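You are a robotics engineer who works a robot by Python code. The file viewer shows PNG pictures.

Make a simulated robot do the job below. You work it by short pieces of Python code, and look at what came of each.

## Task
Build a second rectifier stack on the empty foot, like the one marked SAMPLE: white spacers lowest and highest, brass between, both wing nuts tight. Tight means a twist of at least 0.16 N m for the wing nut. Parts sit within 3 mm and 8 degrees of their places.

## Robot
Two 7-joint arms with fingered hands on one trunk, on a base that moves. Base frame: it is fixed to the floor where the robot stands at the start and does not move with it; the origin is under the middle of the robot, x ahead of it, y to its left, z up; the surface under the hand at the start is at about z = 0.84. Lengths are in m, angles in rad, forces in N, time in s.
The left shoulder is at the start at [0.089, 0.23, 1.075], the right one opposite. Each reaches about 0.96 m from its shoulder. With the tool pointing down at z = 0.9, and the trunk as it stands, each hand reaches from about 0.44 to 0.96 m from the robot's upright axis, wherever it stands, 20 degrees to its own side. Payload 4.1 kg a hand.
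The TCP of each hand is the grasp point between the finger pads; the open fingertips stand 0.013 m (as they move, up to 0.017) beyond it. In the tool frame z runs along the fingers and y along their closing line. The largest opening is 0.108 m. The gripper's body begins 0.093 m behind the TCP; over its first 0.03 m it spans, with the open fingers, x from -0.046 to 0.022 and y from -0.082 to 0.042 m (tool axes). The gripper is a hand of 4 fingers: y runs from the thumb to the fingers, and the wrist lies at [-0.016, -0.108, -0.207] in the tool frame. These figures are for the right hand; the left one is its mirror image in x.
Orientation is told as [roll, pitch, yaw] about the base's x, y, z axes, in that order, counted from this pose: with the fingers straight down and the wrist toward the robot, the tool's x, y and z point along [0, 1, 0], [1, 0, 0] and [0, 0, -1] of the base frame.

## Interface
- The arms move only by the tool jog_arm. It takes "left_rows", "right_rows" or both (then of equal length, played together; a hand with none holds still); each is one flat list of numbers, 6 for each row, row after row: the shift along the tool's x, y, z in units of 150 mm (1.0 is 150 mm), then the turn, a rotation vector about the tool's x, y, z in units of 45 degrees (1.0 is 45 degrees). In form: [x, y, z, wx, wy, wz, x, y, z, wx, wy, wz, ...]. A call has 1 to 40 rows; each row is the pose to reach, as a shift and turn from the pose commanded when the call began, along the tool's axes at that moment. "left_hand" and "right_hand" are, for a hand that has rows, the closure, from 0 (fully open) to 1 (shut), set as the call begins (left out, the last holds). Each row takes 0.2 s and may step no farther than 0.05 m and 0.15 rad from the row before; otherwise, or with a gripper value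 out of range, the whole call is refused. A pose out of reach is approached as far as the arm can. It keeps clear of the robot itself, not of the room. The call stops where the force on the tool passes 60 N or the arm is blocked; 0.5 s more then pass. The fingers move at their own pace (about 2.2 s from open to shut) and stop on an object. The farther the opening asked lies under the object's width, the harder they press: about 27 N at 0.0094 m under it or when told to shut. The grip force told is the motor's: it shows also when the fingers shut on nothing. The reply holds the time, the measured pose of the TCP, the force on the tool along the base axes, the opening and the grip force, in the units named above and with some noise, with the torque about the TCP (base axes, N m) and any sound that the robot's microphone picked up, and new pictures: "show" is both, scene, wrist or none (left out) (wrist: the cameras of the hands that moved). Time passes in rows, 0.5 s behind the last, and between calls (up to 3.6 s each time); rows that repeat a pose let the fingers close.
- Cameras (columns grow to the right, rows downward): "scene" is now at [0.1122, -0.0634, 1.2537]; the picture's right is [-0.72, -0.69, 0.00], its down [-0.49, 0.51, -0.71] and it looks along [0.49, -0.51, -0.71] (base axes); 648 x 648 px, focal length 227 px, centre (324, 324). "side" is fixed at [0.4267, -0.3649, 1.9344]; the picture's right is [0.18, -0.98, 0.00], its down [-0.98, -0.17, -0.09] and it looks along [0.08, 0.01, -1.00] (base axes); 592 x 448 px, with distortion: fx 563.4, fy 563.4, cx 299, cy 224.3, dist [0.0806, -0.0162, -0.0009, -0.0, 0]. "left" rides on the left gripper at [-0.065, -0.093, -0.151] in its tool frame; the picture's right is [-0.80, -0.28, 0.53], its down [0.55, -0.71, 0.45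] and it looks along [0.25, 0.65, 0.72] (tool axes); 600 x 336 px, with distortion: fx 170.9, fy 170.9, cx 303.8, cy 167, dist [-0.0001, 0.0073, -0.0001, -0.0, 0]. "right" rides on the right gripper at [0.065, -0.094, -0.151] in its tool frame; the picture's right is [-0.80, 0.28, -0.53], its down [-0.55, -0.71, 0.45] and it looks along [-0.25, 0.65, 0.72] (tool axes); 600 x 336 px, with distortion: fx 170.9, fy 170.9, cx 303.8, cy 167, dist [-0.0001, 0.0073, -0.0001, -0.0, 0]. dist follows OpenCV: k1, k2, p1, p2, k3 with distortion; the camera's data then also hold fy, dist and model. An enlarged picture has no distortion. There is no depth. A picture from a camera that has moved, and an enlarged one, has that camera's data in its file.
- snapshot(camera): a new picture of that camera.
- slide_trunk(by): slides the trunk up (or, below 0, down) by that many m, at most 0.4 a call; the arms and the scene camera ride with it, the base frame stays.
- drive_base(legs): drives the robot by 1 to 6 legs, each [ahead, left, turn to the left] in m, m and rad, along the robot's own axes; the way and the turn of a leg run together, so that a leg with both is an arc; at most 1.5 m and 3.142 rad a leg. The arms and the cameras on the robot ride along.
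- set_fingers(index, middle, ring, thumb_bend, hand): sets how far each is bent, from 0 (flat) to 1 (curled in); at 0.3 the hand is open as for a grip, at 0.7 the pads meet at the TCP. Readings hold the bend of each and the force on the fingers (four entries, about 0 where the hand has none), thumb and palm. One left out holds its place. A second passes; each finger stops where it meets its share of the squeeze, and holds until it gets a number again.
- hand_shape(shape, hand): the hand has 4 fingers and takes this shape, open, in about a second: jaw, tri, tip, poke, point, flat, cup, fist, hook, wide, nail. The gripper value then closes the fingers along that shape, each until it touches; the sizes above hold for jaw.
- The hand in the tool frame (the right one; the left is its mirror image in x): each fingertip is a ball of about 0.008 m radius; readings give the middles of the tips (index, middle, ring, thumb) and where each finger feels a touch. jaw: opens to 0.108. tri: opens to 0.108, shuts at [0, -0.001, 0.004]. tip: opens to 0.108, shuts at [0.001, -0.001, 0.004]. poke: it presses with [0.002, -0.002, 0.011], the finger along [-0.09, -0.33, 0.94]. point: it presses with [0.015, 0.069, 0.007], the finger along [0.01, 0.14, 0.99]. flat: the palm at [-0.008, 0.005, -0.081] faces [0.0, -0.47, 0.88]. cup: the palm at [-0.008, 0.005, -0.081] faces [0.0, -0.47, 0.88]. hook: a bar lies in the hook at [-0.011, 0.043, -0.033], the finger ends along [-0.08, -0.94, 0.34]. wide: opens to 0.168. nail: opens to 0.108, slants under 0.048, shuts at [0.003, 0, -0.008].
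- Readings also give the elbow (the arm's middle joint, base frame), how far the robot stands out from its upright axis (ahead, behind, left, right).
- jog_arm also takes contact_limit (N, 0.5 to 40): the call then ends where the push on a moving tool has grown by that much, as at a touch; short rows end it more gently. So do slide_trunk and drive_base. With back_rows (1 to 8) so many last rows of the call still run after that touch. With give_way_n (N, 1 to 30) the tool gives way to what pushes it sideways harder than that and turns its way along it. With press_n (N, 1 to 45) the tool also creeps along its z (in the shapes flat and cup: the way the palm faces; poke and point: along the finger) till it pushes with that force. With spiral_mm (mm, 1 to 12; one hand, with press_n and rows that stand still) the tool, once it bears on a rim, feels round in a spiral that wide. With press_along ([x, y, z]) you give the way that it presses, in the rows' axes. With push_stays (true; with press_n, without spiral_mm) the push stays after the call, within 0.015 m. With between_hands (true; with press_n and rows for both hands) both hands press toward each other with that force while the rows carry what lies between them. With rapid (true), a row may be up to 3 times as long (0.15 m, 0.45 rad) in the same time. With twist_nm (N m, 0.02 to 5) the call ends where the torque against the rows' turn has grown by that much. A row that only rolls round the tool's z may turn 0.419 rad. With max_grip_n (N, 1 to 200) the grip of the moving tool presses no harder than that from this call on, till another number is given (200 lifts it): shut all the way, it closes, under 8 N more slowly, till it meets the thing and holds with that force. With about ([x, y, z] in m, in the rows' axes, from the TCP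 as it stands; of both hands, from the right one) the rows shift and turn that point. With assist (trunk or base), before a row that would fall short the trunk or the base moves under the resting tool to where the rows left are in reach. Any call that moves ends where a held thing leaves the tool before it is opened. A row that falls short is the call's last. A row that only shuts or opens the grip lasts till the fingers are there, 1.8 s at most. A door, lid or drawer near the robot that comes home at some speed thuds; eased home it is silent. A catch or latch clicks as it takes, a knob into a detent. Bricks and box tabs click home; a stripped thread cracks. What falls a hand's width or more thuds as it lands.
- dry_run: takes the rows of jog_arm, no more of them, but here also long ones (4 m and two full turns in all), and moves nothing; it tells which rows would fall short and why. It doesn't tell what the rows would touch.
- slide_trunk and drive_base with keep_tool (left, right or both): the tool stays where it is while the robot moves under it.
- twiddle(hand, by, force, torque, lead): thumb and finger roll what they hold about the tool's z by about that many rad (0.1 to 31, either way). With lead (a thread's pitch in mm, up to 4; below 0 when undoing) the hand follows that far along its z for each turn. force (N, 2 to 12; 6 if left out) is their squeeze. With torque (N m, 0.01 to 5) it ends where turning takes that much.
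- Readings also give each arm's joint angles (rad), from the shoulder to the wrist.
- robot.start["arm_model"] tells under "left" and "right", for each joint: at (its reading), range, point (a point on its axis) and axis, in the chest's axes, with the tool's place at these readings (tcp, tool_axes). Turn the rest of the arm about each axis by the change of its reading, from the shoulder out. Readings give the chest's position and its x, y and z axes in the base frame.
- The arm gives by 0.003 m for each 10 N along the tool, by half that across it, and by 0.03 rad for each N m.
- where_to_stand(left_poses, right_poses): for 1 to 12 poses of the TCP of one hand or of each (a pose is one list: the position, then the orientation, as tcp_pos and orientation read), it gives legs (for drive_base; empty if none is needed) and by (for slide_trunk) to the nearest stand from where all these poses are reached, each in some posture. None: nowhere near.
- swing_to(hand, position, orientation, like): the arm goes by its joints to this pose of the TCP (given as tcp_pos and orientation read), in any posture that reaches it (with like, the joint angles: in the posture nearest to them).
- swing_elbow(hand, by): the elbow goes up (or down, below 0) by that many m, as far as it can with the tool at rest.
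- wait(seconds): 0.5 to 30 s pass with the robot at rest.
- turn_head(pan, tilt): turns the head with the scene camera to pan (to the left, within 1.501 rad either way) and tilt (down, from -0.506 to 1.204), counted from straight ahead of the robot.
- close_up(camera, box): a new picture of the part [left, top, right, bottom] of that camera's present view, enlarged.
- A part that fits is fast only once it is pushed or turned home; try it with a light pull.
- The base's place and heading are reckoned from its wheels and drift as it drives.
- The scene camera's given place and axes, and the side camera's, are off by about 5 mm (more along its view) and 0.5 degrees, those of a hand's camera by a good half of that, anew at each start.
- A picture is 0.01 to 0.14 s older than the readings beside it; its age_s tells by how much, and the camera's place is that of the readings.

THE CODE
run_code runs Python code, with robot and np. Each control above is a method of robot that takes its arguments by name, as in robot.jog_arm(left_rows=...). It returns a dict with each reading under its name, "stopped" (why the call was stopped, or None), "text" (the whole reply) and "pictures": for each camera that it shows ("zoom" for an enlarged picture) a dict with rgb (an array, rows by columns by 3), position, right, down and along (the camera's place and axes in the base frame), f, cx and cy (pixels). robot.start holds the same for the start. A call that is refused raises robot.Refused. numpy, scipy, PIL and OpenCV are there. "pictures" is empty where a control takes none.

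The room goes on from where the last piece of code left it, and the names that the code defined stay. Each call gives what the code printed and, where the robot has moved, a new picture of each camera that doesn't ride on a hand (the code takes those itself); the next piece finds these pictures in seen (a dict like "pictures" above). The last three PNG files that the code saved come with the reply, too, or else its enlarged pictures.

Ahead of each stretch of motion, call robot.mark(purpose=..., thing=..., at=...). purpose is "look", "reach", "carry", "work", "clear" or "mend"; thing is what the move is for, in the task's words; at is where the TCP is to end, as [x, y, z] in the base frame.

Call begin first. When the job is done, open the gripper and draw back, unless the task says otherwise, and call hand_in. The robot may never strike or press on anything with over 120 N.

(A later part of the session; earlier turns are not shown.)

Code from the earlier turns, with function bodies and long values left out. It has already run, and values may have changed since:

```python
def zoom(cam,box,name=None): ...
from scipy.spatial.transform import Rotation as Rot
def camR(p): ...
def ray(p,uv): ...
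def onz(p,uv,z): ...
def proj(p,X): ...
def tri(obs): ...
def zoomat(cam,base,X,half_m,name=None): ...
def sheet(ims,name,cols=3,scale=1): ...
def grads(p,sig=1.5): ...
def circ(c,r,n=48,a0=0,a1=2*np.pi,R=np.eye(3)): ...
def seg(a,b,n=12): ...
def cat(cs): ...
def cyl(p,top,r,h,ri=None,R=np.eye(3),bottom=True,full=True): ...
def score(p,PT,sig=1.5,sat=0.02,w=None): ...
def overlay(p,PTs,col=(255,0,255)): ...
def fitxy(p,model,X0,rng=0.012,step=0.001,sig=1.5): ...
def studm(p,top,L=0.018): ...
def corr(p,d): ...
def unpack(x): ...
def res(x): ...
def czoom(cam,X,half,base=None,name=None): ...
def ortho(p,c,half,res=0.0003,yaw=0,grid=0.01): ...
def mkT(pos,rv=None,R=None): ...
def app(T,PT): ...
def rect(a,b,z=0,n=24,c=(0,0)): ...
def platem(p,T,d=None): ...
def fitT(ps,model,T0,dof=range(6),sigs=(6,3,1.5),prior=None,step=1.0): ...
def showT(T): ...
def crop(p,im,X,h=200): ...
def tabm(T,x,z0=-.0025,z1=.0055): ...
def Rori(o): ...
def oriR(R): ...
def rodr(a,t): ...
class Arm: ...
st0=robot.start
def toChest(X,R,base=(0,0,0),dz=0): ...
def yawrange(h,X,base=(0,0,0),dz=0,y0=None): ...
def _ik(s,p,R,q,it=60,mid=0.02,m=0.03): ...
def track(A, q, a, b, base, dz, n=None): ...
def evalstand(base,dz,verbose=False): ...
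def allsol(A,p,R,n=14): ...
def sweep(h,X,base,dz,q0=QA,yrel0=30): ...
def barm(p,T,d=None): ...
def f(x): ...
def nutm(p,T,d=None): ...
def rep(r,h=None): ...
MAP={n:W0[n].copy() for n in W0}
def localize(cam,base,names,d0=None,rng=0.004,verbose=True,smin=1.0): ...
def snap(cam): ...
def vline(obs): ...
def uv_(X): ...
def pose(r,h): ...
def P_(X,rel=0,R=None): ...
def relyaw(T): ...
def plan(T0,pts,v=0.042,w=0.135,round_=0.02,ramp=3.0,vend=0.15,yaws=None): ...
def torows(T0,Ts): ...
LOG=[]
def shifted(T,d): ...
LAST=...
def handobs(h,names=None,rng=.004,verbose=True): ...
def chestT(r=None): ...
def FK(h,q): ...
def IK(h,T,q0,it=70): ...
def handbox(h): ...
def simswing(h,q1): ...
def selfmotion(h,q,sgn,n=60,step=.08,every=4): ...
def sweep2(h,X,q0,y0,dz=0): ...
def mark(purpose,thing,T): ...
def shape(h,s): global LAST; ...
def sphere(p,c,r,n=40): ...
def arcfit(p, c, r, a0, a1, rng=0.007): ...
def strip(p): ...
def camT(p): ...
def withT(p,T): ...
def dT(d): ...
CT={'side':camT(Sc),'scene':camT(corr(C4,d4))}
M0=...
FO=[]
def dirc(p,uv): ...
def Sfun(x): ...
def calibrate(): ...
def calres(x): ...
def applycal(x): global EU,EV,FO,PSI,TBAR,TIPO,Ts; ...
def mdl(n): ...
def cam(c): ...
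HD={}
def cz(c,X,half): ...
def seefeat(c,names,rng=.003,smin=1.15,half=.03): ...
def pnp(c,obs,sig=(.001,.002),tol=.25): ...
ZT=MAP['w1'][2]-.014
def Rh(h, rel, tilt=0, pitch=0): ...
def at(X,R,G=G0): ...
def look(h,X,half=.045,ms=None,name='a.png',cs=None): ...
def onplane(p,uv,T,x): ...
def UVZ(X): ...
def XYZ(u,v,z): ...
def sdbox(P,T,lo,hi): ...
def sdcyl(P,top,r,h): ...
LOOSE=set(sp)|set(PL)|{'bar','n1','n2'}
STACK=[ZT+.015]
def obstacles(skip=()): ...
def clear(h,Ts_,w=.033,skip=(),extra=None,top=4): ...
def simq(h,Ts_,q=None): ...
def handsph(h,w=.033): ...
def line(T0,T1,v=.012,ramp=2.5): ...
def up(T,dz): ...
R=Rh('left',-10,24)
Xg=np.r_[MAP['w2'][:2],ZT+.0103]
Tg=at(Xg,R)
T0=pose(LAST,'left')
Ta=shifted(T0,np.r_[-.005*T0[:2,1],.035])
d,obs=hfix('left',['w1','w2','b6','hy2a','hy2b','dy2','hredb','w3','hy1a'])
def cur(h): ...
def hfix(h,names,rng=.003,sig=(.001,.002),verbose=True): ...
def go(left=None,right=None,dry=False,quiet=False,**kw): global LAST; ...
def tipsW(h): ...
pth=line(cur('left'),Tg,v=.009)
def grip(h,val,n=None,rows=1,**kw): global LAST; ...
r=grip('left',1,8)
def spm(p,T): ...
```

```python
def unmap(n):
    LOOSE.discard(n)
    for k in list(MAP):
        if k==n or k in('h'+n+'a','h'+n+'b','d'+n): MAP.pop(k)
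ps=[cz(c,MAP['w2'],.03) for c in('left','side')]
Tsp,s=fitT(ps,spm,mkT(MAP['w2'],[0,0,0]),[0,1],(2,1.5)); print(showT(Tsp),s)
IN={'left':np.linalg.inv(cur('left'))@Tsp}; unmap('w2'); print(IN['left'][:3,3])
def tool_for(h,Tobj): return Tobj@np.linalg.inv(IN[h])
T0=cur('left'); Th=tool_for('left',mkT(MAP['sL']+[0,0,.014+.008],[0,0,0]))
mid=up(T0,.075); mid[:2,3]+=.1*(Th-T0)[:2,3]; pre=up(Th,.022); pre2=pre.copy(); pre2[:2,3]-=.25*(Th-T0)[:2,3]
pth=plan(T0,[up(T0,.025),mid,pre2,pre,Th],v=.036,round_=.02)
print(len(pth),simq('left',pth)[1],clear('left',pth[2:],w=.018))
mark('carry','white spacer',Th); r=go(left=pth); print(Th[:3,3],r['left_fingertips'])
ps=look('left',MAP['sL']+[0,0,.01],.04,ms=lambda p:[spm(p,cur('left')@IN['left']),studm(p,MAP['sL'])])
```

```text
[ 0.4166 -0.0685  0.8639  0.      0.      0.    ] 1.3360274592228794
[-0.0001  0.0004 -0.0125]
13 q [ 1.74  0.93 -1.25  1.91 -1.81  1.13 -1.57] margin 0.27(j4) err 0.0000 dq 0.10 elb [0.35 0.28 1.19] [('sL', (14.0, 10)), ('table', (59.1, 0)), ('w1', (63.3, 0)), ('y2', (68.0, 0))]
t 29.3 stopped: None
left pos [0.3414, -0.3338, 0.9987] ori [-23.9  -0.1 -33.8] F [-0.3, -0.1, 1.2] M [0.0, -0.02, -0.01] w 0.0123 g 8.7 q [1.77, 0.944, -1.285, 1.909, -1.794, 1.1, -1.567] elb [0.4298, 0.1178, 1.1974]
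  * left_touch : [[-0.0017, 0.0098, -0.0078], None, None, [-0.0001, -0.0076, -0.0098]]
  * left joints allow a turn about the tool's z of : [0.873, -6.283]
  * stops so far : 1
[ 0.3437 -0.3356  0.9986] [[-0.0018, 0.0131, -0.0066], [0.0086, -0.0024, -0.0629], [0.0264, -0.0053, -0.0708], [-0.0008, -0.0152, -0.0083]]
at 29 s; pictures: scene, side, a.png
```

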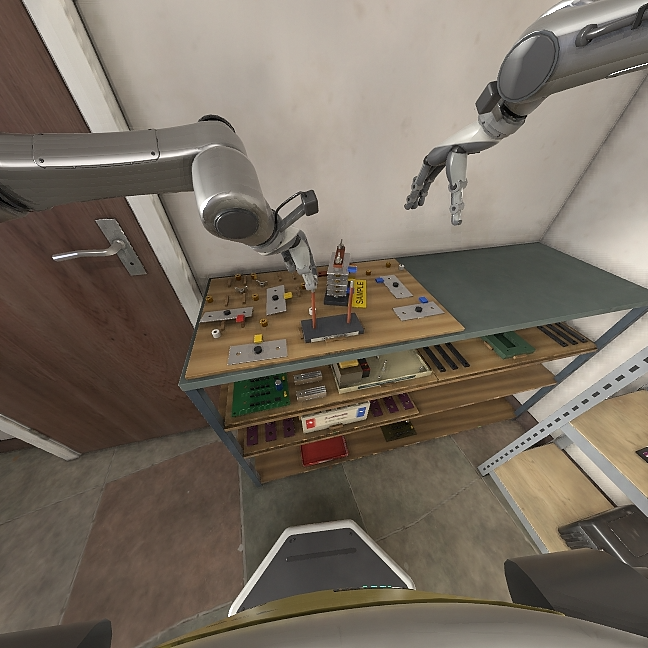

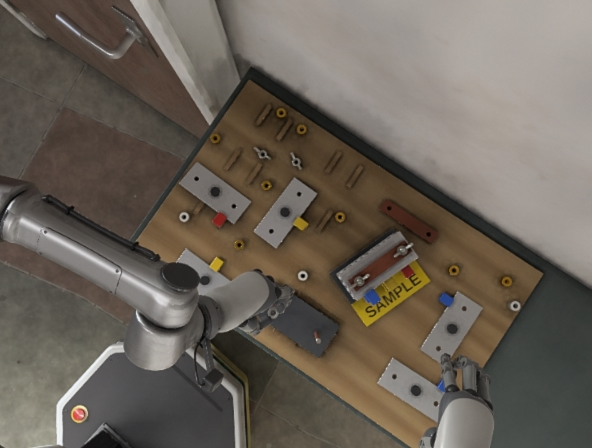

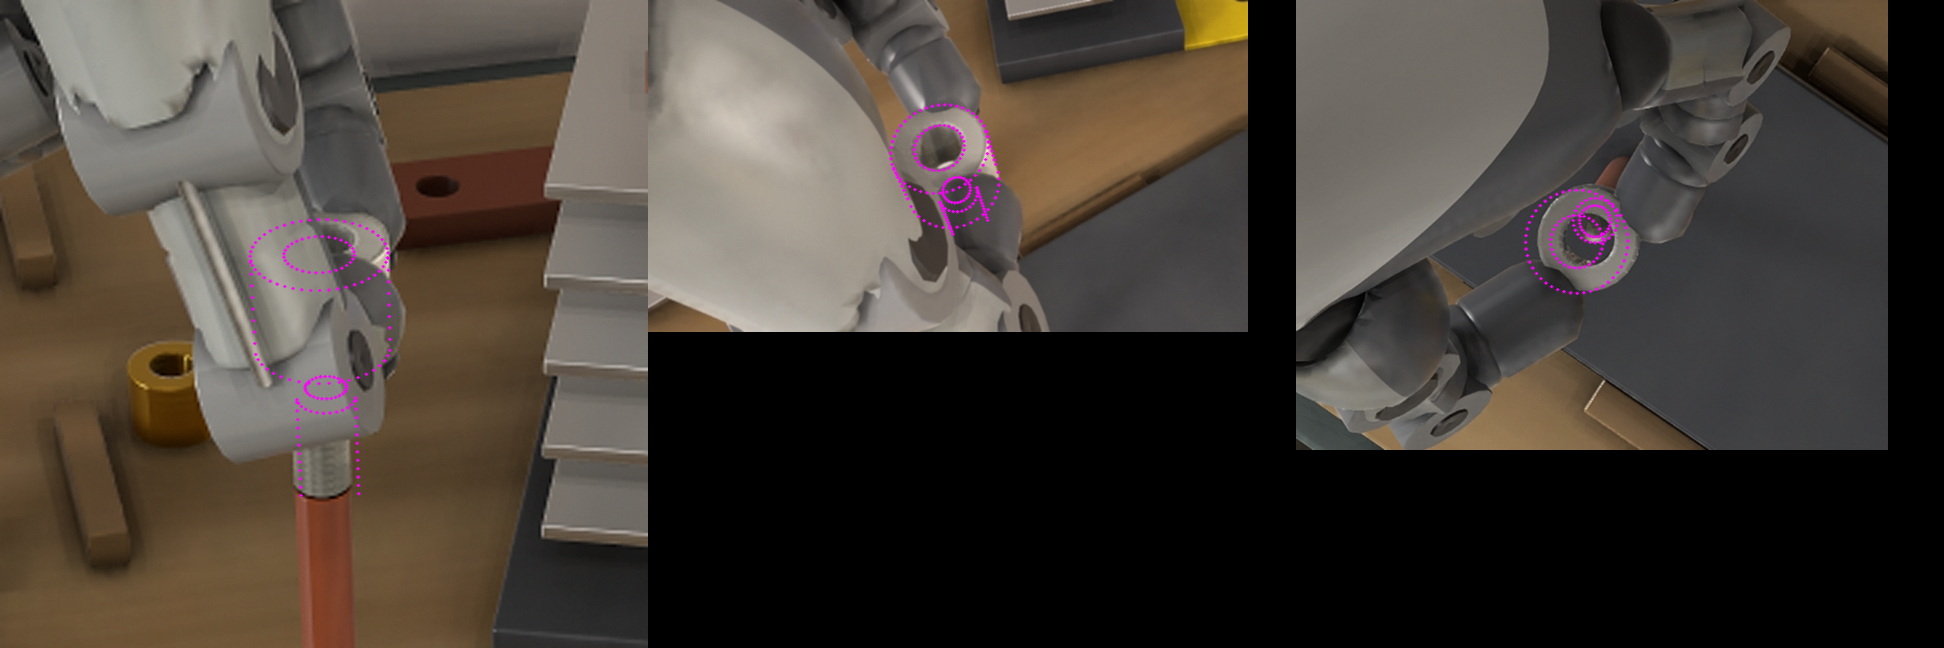

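```python
def sfix(names=None,rng=.003,verbose=True):
    obs=seefeat('scene',names or [n for n in MAP if n[0] in 'wbsd'],rng); d,obs=pnp('scene',obs,(.001,.0015)); CT['scene']=CT['scene']@dT(d)
    if verbose: print('scene',np.round(d*1e3,1),len(obs))
def near(X,k=9,skip=()): return sorted([n for n in MAP if n not in skip],key=lambda n:np.linalg.norm(MAP[n]-X))[:k]
sfix(); hfix('left',near(MAP['sR'],12,['sL']),.004)
T0=cur('left')@IN['left']; print('pred',showT(T0),MAP['sL'])
ps=[cz(c,T0[:3,3]-[0,0,.005],.025) for c in('left','side','scene')]
def sptop(p,T): return app(T,cat([circ([0,0,0],.009,48),circ([0,0,0],.0046,40)]))
T,s=fitT(ps,sptop,T0,[0,1,2],(4,2,1.5)); print(showT(T),s)
T2,s=fitT(ps,sptop,T,[0,1,2,3,4],(2,1.5)); print(showT(T2),s)
sheet([overlay(p,[spm(p,T2),studm(p,MAP['sL'])]) for p in ps]+ps,'a.png',3)
```

```text
scene [ 1.   0.   1.  -0.4 -0.4  0.7] 18
left true-read mm [ 0.5 -1.8  0.7] rot mrad [-0.4 -1.   0.5] ['sR', 'sS', 'hbl2b', 'hy2a', 'dbl2', 'b6', 'dy2', 'hbl1b']
pred [ 0.345  -0.3317  1.0108  0.062  -0.0509 -0.0112] [ 0.3468 -0.3317  0.988 ]
[ 0.3453 -0.3318  1.0108  0.062  -0.0509 -0.0112] 1.0835501015399942
[ 0.3452 -0.3318  1.0109  4.4539  4.18    0.1472] 1.1273543882049442
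at 29 s; pictures: a.png
```

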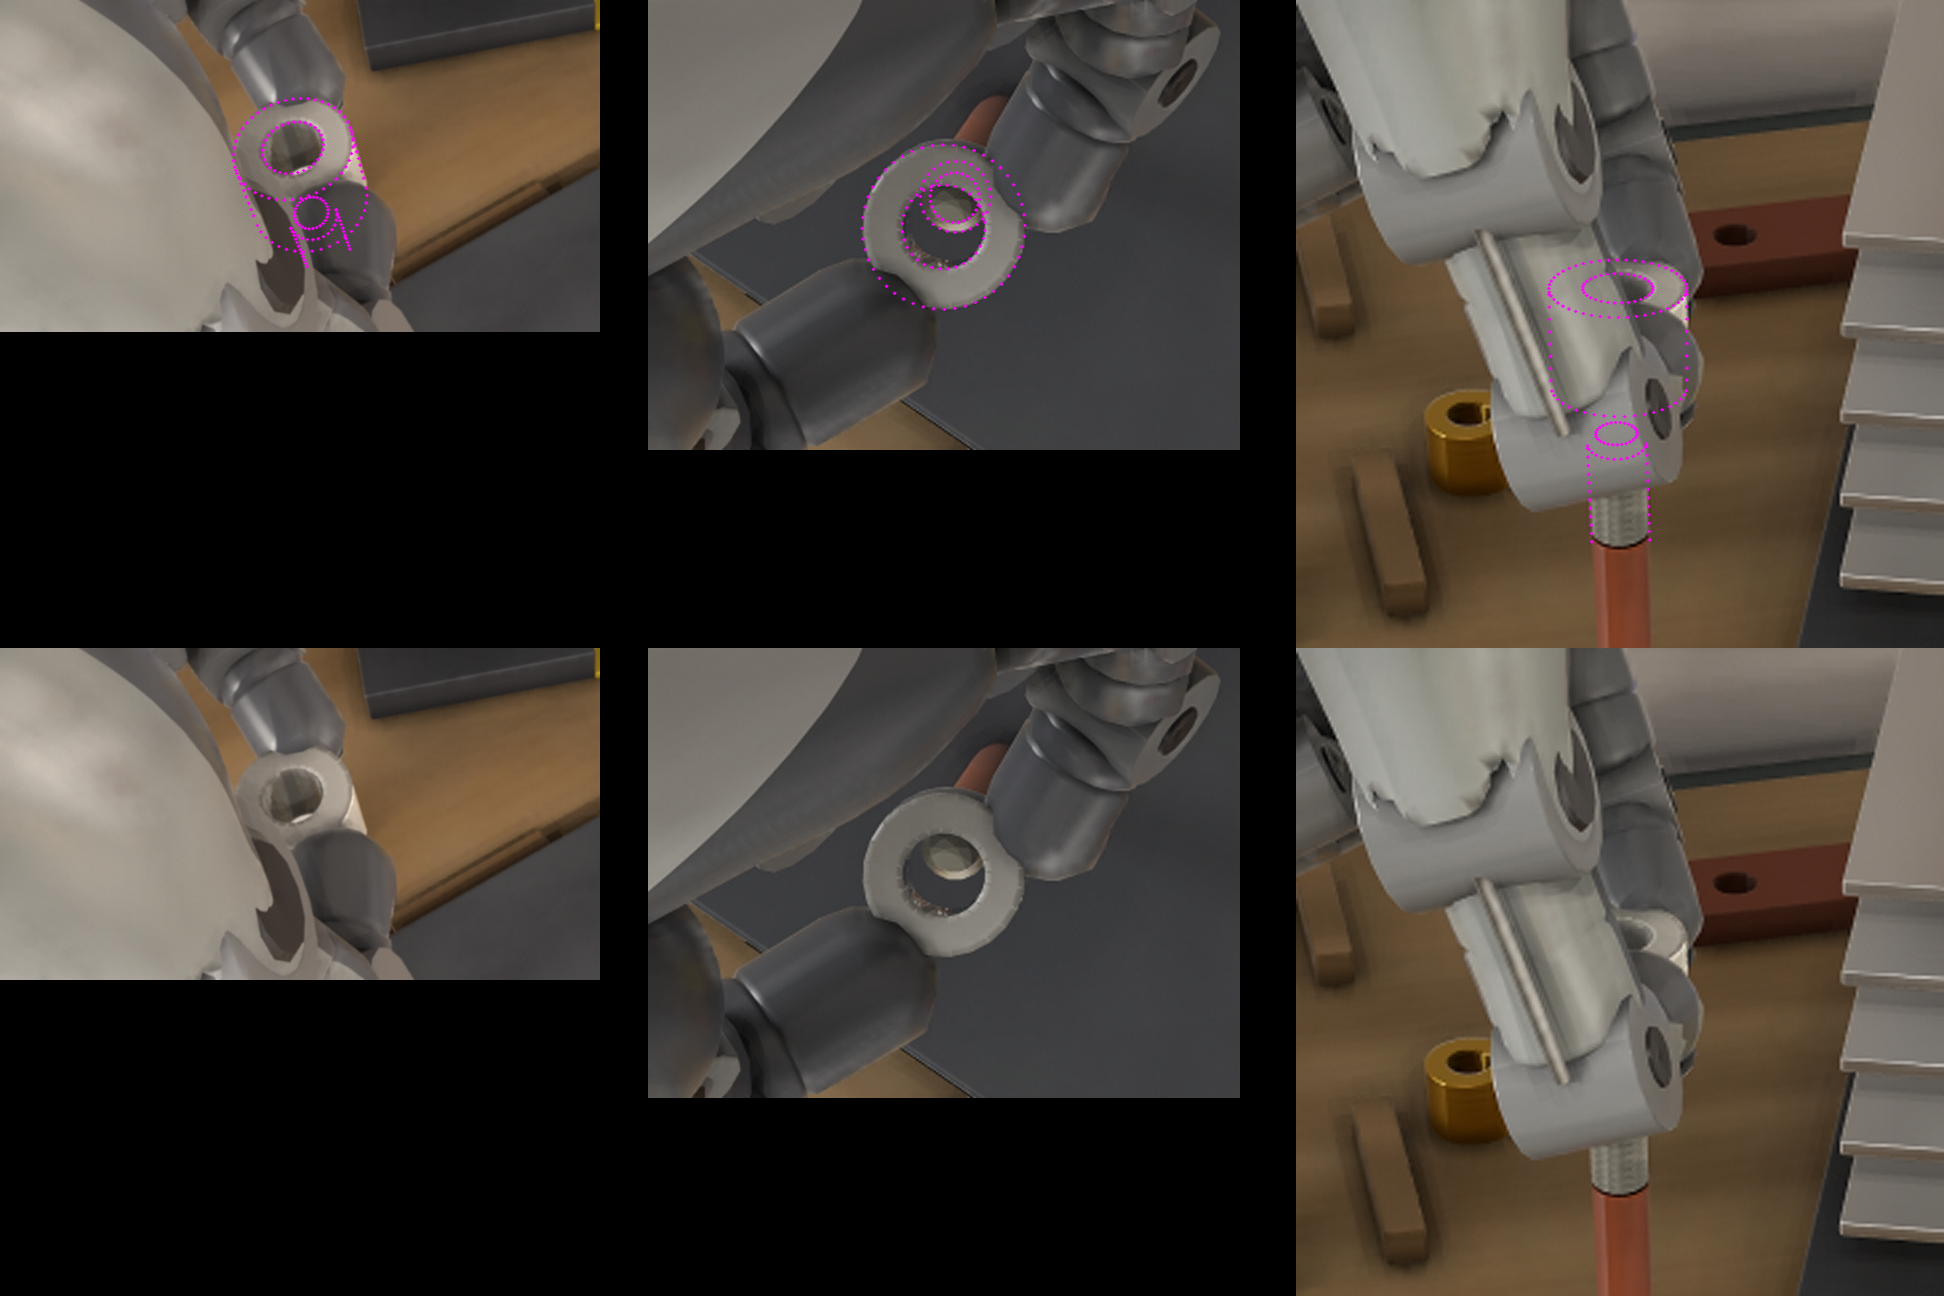

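```python
def spfull(p,T,h=.014,ro=.009,ri=.0046):
    v=T[:3,:3].T@(p['position']-T[:3,3]); a=np.arctan2(v[1],v[0]); cs=[circ([0,0,0],ro,48),circ([0,0,0],ri,40)]
    sh=h*np.hypot(v[0],v[1])/v[2]
    cs.append(circ([0,0,-h],ro,20,a-1.2,a+1.2))
    if sh<.006: cs.append(circ([0,0,-h],ri,20,a+np.pi-1.0,a+np.pi+1.0))
    elif True:
        for s in (1,-1):
            e=np.array([np.cos(a+s*np.pi/2),np.sin(a+s*np.pi/2),0])*ro; cs.append(seg(e,e-[0,0,h],10))
    return app(T,cat(cs))
tiltpr=lambda T:0.0008*(np.degrees(np.arccos(min(1,T[2,2]))))**2
T3,s=fitT(ps,spfull,T,[0,1,2,3,4],(2,1.2),prior=tiltpr); print(showT(T3),s,'bottom',T3[:3,3]-.014*T3[:3,2]-MAP['sL'])
sheet([overlay(p,[spfull(p,T3)]) for p in ps],'a.png',3)
```

```text
[ 0.3453 -0.3318  1.0108  0.0591  1.0116 -0.0112] 0.9361789806029861 bottom [-0.0017 -0.0001  0.0088]
at 29 s; pictures: a.png
```

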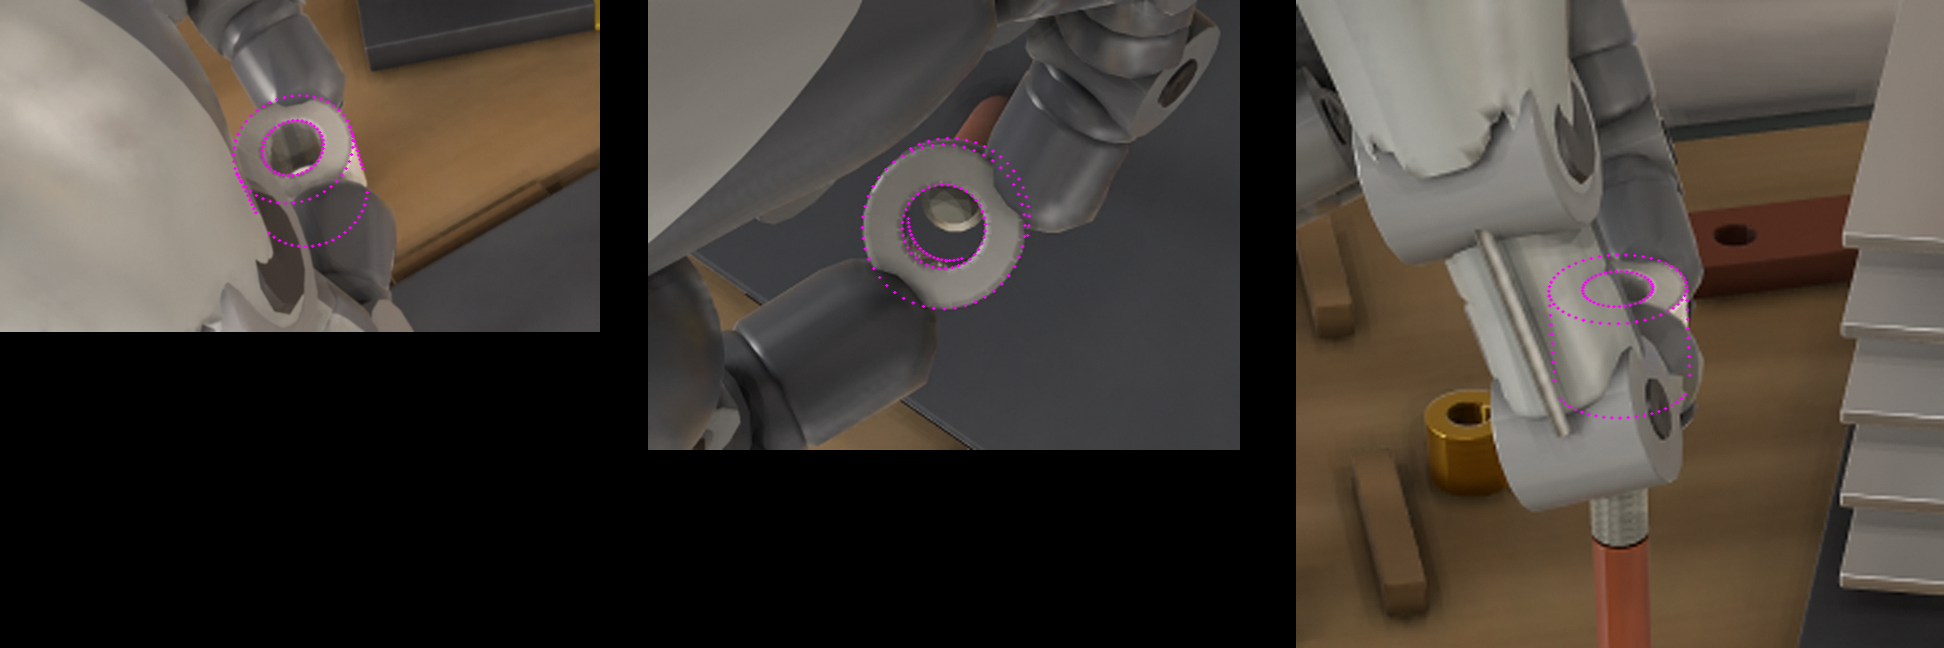

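```python
def descend(h,dxy,gap,zdrop,dR=None,about=None,lim=4,step=.012,**kw):
    # correct sideways within the gap, then straight down
    T0=cur(h); T1=shifted(T0,np.r_[dxy,0])
    if dR is not None:
        T1=mkT(about+np.r_[dxy,0]+dR@(T0[:3,3]-about),R=dR@T0[:3,:3])
    zs=[min(.002,gap*.3),gap*.6,gap+.001,gap+.005]
    while zs[-1]<zdrop-1e-6: zs.append(min(zdrop,zs[-1]+step))
    pth=[up(T1,-z) for z in zs if z<=zdrop+1e-9]
    return go(**{h:pth},contact_limit=lim,**kw),pth
IN['left']=np.linalg.inv(cur('left'))@T3
mid=T3[:3,3]-.010*T3[:3,2]; dxy=(MAP['sL']-mid)[:2]; gap=T3[2,3]-.014-MAP['sL'][2]; zd=T3[2,3]-.014-STACK[-1]-.0005
mark('carry','white spacer',up(cur('left'),-zd))
r,pth=descend('left',dxy,gap,zd); print(pth[-1][:3,3],r['left_fingertips'])
hfix('left',near(MAP['sR'],12,['sL']),.003)
ps=look('left',np.r_[MAP['sL'][:2],cur('left')[2,3]+.02],.06,ms=lambda p:[spm(p,cur('left')@IN['left']),studm(p,MAP['sL'])])
```

```text
t 31.5 stopped: stopped in row 6 (left hand): the force on the tool changed by as much as was asked; the commanded pose now lies on the row's line, as far along as the tool got
left pos [0.3455, -0.3346, 0.9747] ori [-23.8  -0.1 -33.8] F [-1.8, -0.3, 1.3] M [0.01, 0.0, 0.04] w 0.0123 g 7.9 q [1.731, 0.937, -1.3, 1.927, -1.85, 1.08, -1.543] elb [0.4327, 0.1132, 1.1827]
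  * left_touch : [[-0.0008, 0.0082, -0.0082], None, None, [0.0003, -0.0087, -0.0098]]
  * left joints allow a turn about the tool's z of : [0.873, -6.283]
  * stops so far : 1
  * stopped in row 6 (left hand) : the force on the tool changed by as much as was asked; the commanded pose now lies on the row's line, as far along as the tool got
[ 0.3436 -0.3354  0.8679] [[-0.0018, 0.0131, -0.0066], [0.0086, -0.0024, -0.0629], [0.0264, -0.0053, -0.0708], [-0.0008, -0.0152, -0.0083]]
left true-read mm [-0.5 -1.  -1. ] rot mrad [-0.2 -0.9  0.4] ['sR', 'sS', 'hbl2b', 'hy2a', 'dbl2', 'b6', 'dy2', 'hbl1b']
at 31 s; pictures: scene, side, a.png
```

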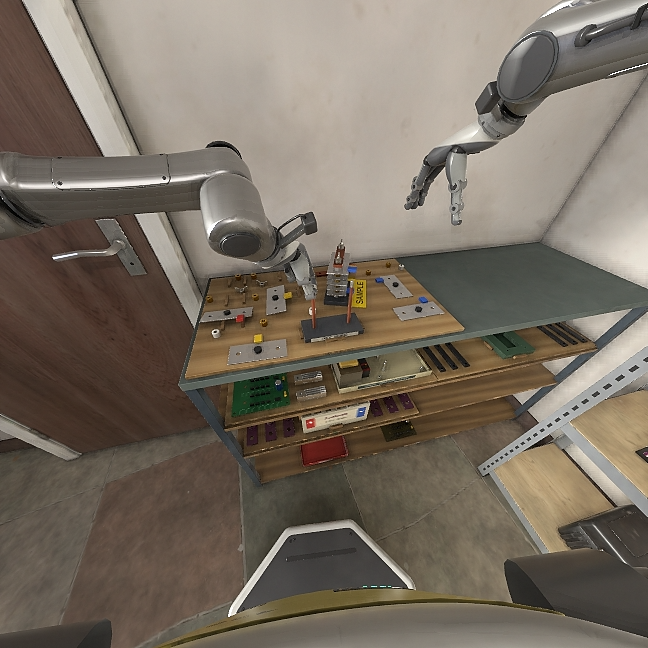

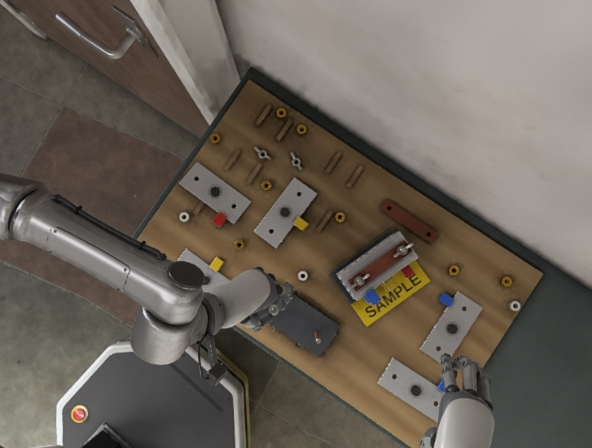

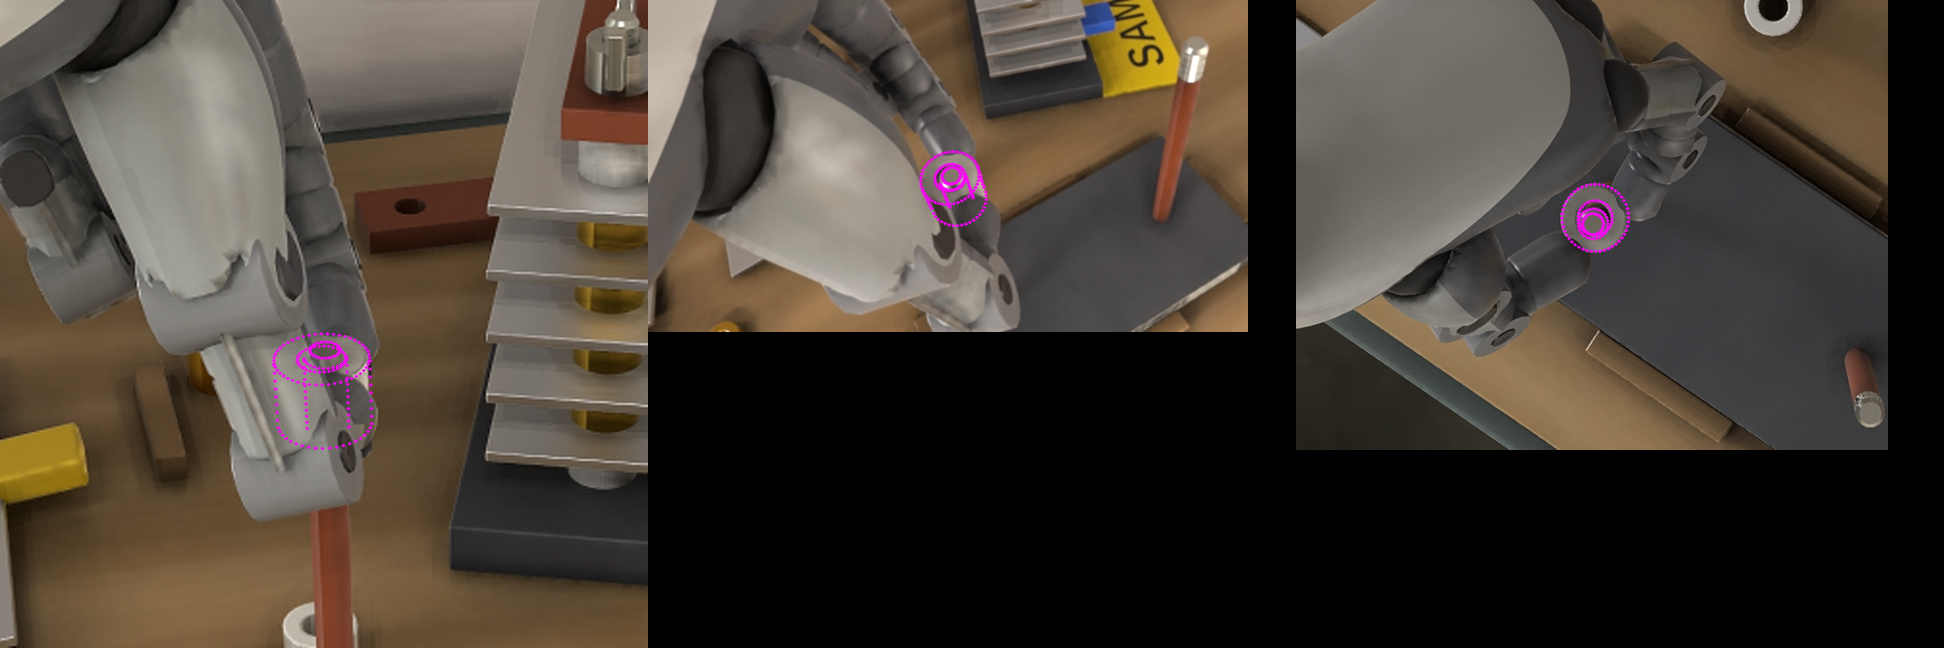

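```python
CMD={'left':cur('left'),'right':pose(LAST,'right')}
def go(left=None,right=None,dry=False,quiet=False,**kw):
    global LAST
    paths={h:list(p) for h,p in(('left',left),('right',right)) if p is not None}; n=max(len(p) for p in paths.values())
    a={h+'_rows':torows(CMD[h],p+[p[-1]]*(n-len(p))) for h,p in paths.items()}
    if dry: return robot.dry_run(**a)['text']
    r=robot.jog_arm(**a,**kw); LAST=r; LOG.append({k:v for k,v in r.items() if k!='pictures'}); HD.clear()
    for h,p in paths.items():
        if r['stopped'] and 'lies on the row' in r['stopped']:
            X=np.array(r[h+'_tcp_pos']); Q=[CMD[h]]+p; best=None
            for A_,B_ in zip(Q[:-1],Q[1:]):
                d=(B_-A_)[:3,3]; t=np.clip((X-A_[:3,3])@d/max(d@d,1e-12),0,1); Y=A_[:3,3]+t*d
                if best is None or np.linalg.norm(Y-X)<best[0]: best=(np.linalg.norm(Y-X),mkT(Y,R=B_[:3,:3]))
            CMD[h]=best[1]
        elif r['stopped'] or 'press_n' in kw or 'give_way_n' in kw: CMD[h]=pose(r,h)
        else: CMD[h]=p[-1].copy()
        if not quiet: rep(r,h); print('   read-cmd mm',np.round((pose(r,h)-CMD[h])[:3,3]*1e3,1),'mrad',np.round(Rot.from_matrix(pose(r,h)[:3,:3]@CMD[h][:3,:3].T).as_rotvec()*1e3,0))
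    return r
def rep(r,h=None):
    for h in ([h] if h else ['left','right']):
        print('t',r['time'],h,r[h+'_tcp_pos'],np.round(np.degrees(r[h+'_orientation']),1),'F',r[h+'_force'],'M',r[h+'_torque'],'w',r[h+'_width'],'g',r[h+'_finger_force'],'q',np.round(r[h+'_joint angles'],2))
    if r['stopped']: print('  STOPPED',r['stopped'])
    for k,v in r.items():
        if k not in st0 and not k.startswith(('stop','left joints','right joints')) and 'mean' not in k and 'touch' not in k: print('  *',k,':',v)
Tn=cur('left')@IN['left']; print(showT(Tn),MAP['sL'])
dxy=(MAP['sL']-Tn[:3,3])[:2]*1.1; zd=Tn[2,3]-.014-STACK[-1]-.0005; print(dxy,zd)
T1=shifted(CMD['left'],np.r_[dxy,0]); pth=[up(T1,-z) for z in np.r_[.002,np.linspace(.008,zd,10)]]
mark('carry','white spacer',pth[-1]); r=go(left=pth,contact_limit=6); print(r['left_fingertips'])
hfix('left',near(MAP['sR'],12,['sL']),.003); print((cur('left')-CMD['left'])[:3,3]*1e3)
ps=look('left',np.r_[MAP['sL'][:2],cur('left')[2,3]+.03],.08,ms=lambda p:[spm(p,cur('left')@IN['left']),studm(p,MAP['sL'])])
```

```text
[ 0.3483 -0.3319  0.9852  0.1394  0.9464 -0.0089] [ 0.3468 -0.3317  0.988 ]
[-0.0017  0.0002] 0.10581305488541365
t 36.3 left [0.3435, -0.3345, 0.868] [-23.8  -0.1 -33.8] F [1.4, -1.4, 0.4] M [0.04, -0.01, -0.02] w 0.0135 g 3.3 q [ 1.57  0.87 -1.37  1.99 -2.11  1.03 -1.4 ]
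   read-cmd mm [0.2 0.9 0.1] mrad [-1.  1. -0.]
[[-0.0027, 0.0141, -0.0063], [0.0088, -0.003, -0.0585], [0.0272, -0.0058, -0.0671], [-0.0008, -0.0152, -0.0083]]
left true-read mm [-0.2 -0.  -0.3] rot mrad [ 0.1  0.1 -0. ] ['sR', 'hbl2b', 'hy2a', 'dbl2', 'b5', 'hbl1b']
[ 0.0365  0.8703 -0.1941]
at 36 s; pictures: scene, side, a.png
```

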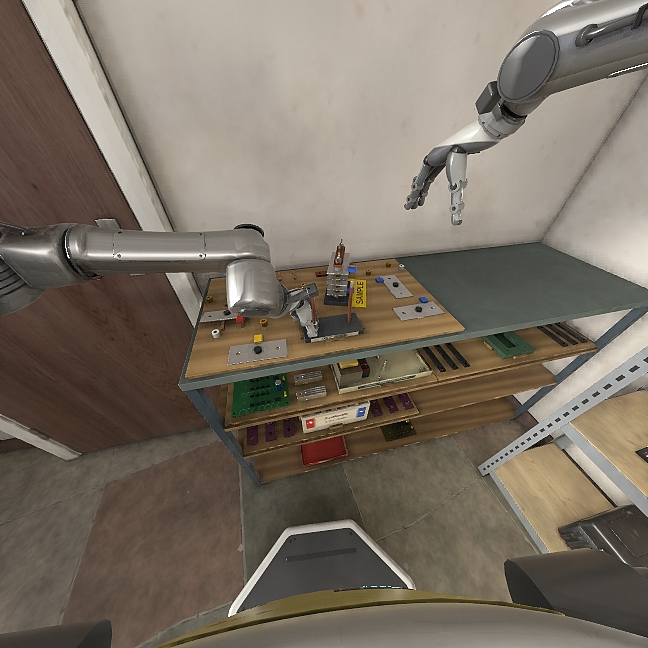

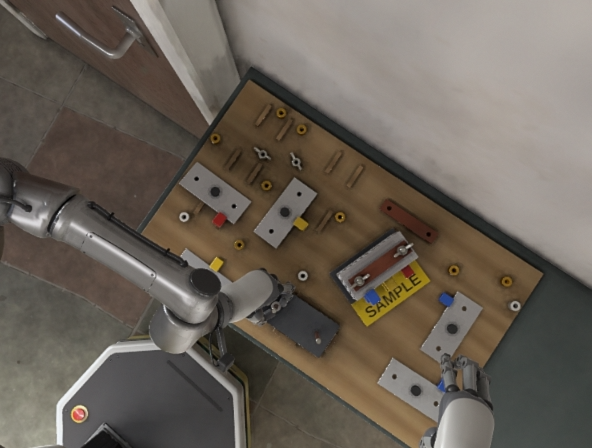

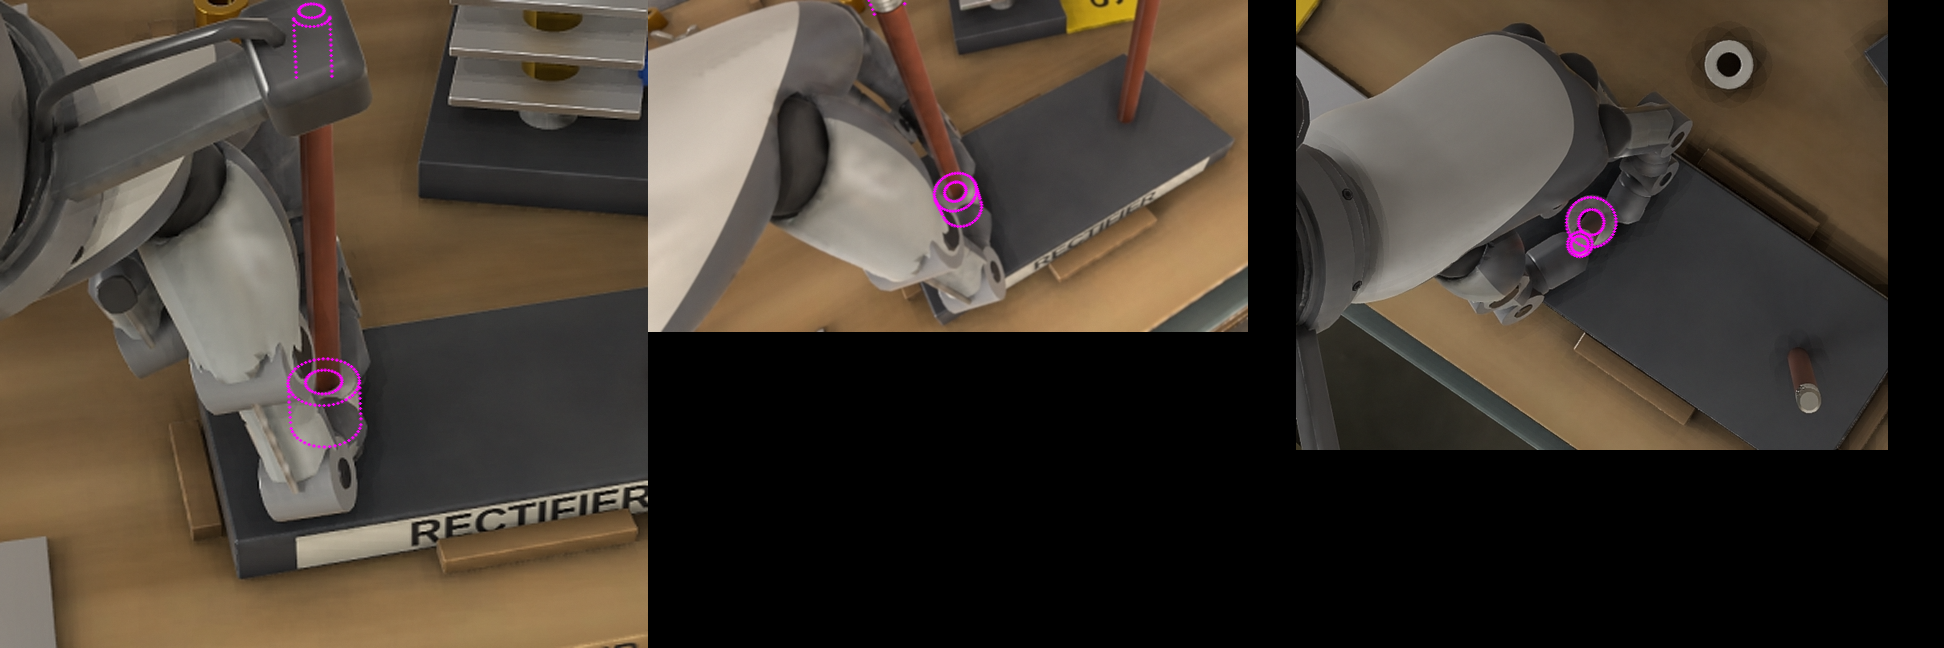

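```python
G={'left':np.array([-.001,-.0003,-.0087]),'right':np.array([.001,-.0003,-.0087])}
QL=np.array([1.58,0.95,-1.35,1.95,-2.0,1.05,-1.45]); QR=np.array([1.4,.95,-.95,1.9,1.4,-1.3,.6])
def search(h,X,rels,tilts=(24,),w=.031,skip=(),q0=None,pitch=0,n=3):
    q0=q0 if q0 is not None else (QL if h=='left' else QR)
    for tilt in tilts:
      for rel in rels:
        Tg=at(X,Rh(h,rel,tilt,pitch),G[h]); T0=FK(h,q0)[0]
        q,t=simq(h,plan(T0,[up(Tg,.1),Tg],v=.05,w=.15),q0)
        print(' ',h,rel,tilt,t,clear(h,[up(Tg,z) for z in (.12,.08,.05,.03,.015,0)],w,skip=('table',)+tuple(skip),top=n))
def gp(n): return np.r_[MAP[n][:2],ZT+.0103]
print('b6'); search('left',gp('b6'),[-30,-15,0,15,30,45,60],skip=['b6'])
print('w3'); search('right',gp('w3'),[0,20,40,60,80,100,120,140],(24,),skip=['w3'])
print('w3 left'); search('left',gp('w3'),[-40,-30,-15,0,15,30,45,60],(24,),skip=['w3'])
print('w4'); search('right',gp('w4'),[-30,-15,0,15,30],skip=['w4'])
```

```text
b6
  left -30 24 q [ 1.33  1.17 -1.34  1.78 -1.51  0.66 -2.52] margin 0.46(j7) err 0.0000 dq 0.38 elb [0.31 0.39 1.08] [('y2', (2.6, 5)), ('y1', (3.0, 5)), ('red', (4.3, 5))]
  left -15 24 q [ 1.41  1.18 -1.38  1.9  -1.87  0.74 -1.93] margin 0.56(j4) err 0.0000 dq 0.23 elb [0.31 0.39 1.11] [('y2', (-0.1, 5)), ('red', (1.6, 5)), ('y1', (3.2, 5))]
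  left 0 24 q [ 1.46  1.14 -1.38  2.   -2.1   0.95 -1.47] margin 0.51(j4) err 0.0000 dq 0.10 elb [0.32 0.37 1.12] [('red', (-1.1, 5)), ('y2', (-0.4, 5)), ('y1', (6.0, 5))]
  left 15 24 q [ 1.52  1.07 -1.4   2.06 -2.2   1.2  -1.12] margin 0.46(j4) err 0.0000 dq 0.09 elb [0.34 0.34 1.12] [('red', (-4.8, 5)), ('y2', (5.5, 5)), ('ribs', (10.5, 5))]
  left 30 24 q [ 1.57  0.97 -1.42  2.05 -2.21  1.43 -0.85] margin 0.46(j4) err 0.0000 dq 0.11 elb [0.36 0.31 1.13] [('red', (-2.1, 5)), ('ribs', (10.6, 5)), ('y2', (15.3, 5))]
  left 45 24 q [ 1.6   0.87 -1.45  2.   -2.16  1.63 -0.61] margin 0.34(j6) err 0.0000 dq 0.12 elb [0.37 0.27 1.13] [('red', (-5.8, 5)), ('ribs', (13.4, 5)), ('y2', (17.7, 5))]
  left 60 24 q [ 1.62  0.77 -1.46  1.9  -2.08  1.79 -0.4 ] margin 0.17(j6) err 0.0000 dq 0.13 elb [0.38 0.23 1.13] [('red', (-0.1, 5)), ('ribs', (8.3, 5)), ('y2', (13.9, 5))]
w3
  right 0 24 q [ 1.09  0.81 -1.04  2.08  0.81 -1.18  1.51] margin 0.42(j4) err 0.0000 dq 0.18 elb [ 0.24 -0.56  0.97] [('sR', (-19.0, 5)), ('foot', (-8.5, 5)), ('sample', (-5.8, 2))]
  right 20 24 q [ 1.1   0.83 -0.98  1.98  1.14 -1.02  1.01] margin 0.53(j4) err 0.0000 dq 0.14 elb [ 0.24 -0.56  0.97] [('sample', (-16.4, 4)), ('foot', (-7.5, 5)), ('sR', (1.6, 5))]
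  right 40 24 q [ 1.14  0.79 -0.93  1.81  1.53 -1.04  0.45] margin 0.62(j4) err 0.0000 dq 0.08 elb [ 0.25 -0.55  0.98] [('sample', (-24.2, 5)), ('foot', (-2.5, 5)), ('sR', (21.1, 5))]
  right 60 24 q [ 1.2   0.7  -0.88  1.58  1.82 -1.22 -0.04] margin 0.63(j4) err 0.0000 dq 0.14 elb [ 0.28 -0.52  0.99] [('sample', (-32.7, 5)), ('foot', (10.9, 5)), ('sR', (24.9, 5))]
  right 80 24 q [ 1.28  0.58 -0.87  1.32  1.97 -1.48 -0.43] margin 0.47(j6) err 0.0000 dq 0.16 elb [ 0.3  -0.47  1.  ] [('sample', (-23.4, 5)), ('y1', (23.7, 5)), ('foot', (26.7, 5))]
  right 100 24 q [ 1.37  0.44 -0.88  1.05  2.02 -1.74 -0.78] margin 0.20(j6) err 0.0000 dq 0.16 elb [ 0.33 -0.41  1.01] [('sample', (-11.6, 5)), ('y1', (25.3, 5)), ('foot', (25.9, 5))]
  right 120 24 q [ 1.51  0.3  -1.06  0.76  2.11 -1.94 -1.18] margin 0.00(j6) err 0.0000 dq 0.17 elb [ 0.34 -0.34  1.05] [('sample', (-6.1, 5)), ('foot', (12.9, 5)), ('y1', (19.6, 5))]
  right 140 24 q [ 1.71  0.16 -1.54  0.52  2.39 -2.01 -1.66] margin 0.00(j6) err 0.0321 dq 0.50 elb [ 0.34 -0.27  1.09] [('foot', (2.1, 5)), ('sample', (5.5, 5)), ('y1', (17.1, 5))]
w3 left
  left -40 24 q [ 1.39  0.82 -1.3   1.51 -1.46  0.74 -2.66] margin 0.34(j7) err 0.0000 dq 0.30 elb [0.38 0.28 1.06] [('foot', (-2.5, 5)), ('sample', (6.8, 5)), ('y1', (29.4, 5))]
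  left -30 24 q [ 1.45  0.84 -1.35  1.59 -1.67  0.73 -2.29] margin 0.59(j4) err 0.0000 dq 0.30 elb [0.38 0.28 1.08] [('foot', (-6.9, 5)), ('sample', (13.0, 5)), ('y1', (25.3, 5))]
  left -15 24 q [ 1.51  0.83 -1.38  1.7  -1.97  0.85 -1.76] margin 0.59(j4) err 0.0000 dq 0.18 elb [0.38 0.27 1.1 ] [('foot', (-8.4, 5)), ('sL', (17.7, 0)), ('sample', (23.1, 5))]
  left 0 24 q [ 1.56  0.79 -1.39  1.77 -2.14  1.05 -1.36] margin 0.58(j4) err 0.0000 dq 0.09 elb [0.38 0.25 1.11] [('foot', (-8.5, 5)), ('sL', (12.7, 1)), ('y1', (21.6, 5))]
  left 15 24 q [ 1.61  0.71 -1.41  1.79 -2.2   1.27 -1.06] margin 0.57(j4) err 0.0000 dq 0.09 elb [0.39 0.21 1.12] [('foot', (-8.5, 5)), ('sL', (7.7, 5)), ('y1', (17.5, 5))]
  left 30 24 q [ 1.65  0.62 -1.43  1.74 -2.19  1.47 -0.82] margin 0.49(j6) err 0.0000 dq 0.12 elb [0.39 0.18 1.12] [('sL', (-11.8, 5)), ('foot', (-8.1, 5)), ('y1', (18.2, 5))]
  left 45 24 q [ 1.68  0.53 -1.45  1.65 -2.13  1.65 -0.62] margin 0.31(j6) err 0.0000 dq 0.13 elb [0.39 0.14 1.12] [('sL', (-22.9, 5)), ('foot', (-6.5, 5)), ('sR', (19.6, 5))]
  left 60 24 q [ 1.69  0.43 -1.45  1.52 -2.07  1.8  -0.45] margin 0.16(j6) err 0.0000 dq 0.13 elb [0.39 0.1  1.12] [('sL', (-19.3, 4)), ('foot', (1.3, 5)), ('sR', (24.5, 5))]
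w4
  right -30 24 q [ 1.12  0.95 -0.94  1.26  1.07 -0.94  1.12] margin 0.62(j4) err 0.0000 dq 0.12 elb [ 0.22 -0.59  1.  ] [('bl1', (19.1, 5)), ('b8', (33.2, 5)), ('wall', (60.7, 0))]
  right -15 24 q [ 1.15  0.92 -0.89  1.11  1.36 -0.92  0.64] margin 0.63(j4) err 0.0000 dq 0.17 elb [ 0.23 -0.58  1.01] [('b8', (27.2, 5)), ('bl1', (29.7, 5)), ('wall', (53.6, 0))]
  right 0 24 q [ 1.23  0.83 -0.82  0.82  1.62 -1.04  0.1 ] margin 0.63(j4) err 0.0000 dq 0.26 elb [ 0.26 -0.55  1.02] [('b8', (20.6, 5)), ('bl1', (39.1, 5)), ('wall', (49.5, 0))]
  right 15 24 q [ 1.33  0.68 -0.59  0.44  1.59 -1.3  -0.36] margin 0.41(j4) err 0.0214 dq 0.50 elb [ 0.29 -0.5   1.04] [('b8', (12.0, 5)), ('bl1', (45.3, 5)), ('wall', (48.9, 0))]
  right 30 24 q [ 1.32  0.68 -0.52  0.48  1.59 -1.46 -0.55] margin 0.44(j4) err 0.0537 dq 0.57 elb [ 0.29 -0.5   1.04] [('b8', (2.1, 5)), ('wall', (44.5, 0)), ('bl1', (50.9, 5))]
at 36 s; pictures: none, as the robot has not moved
```

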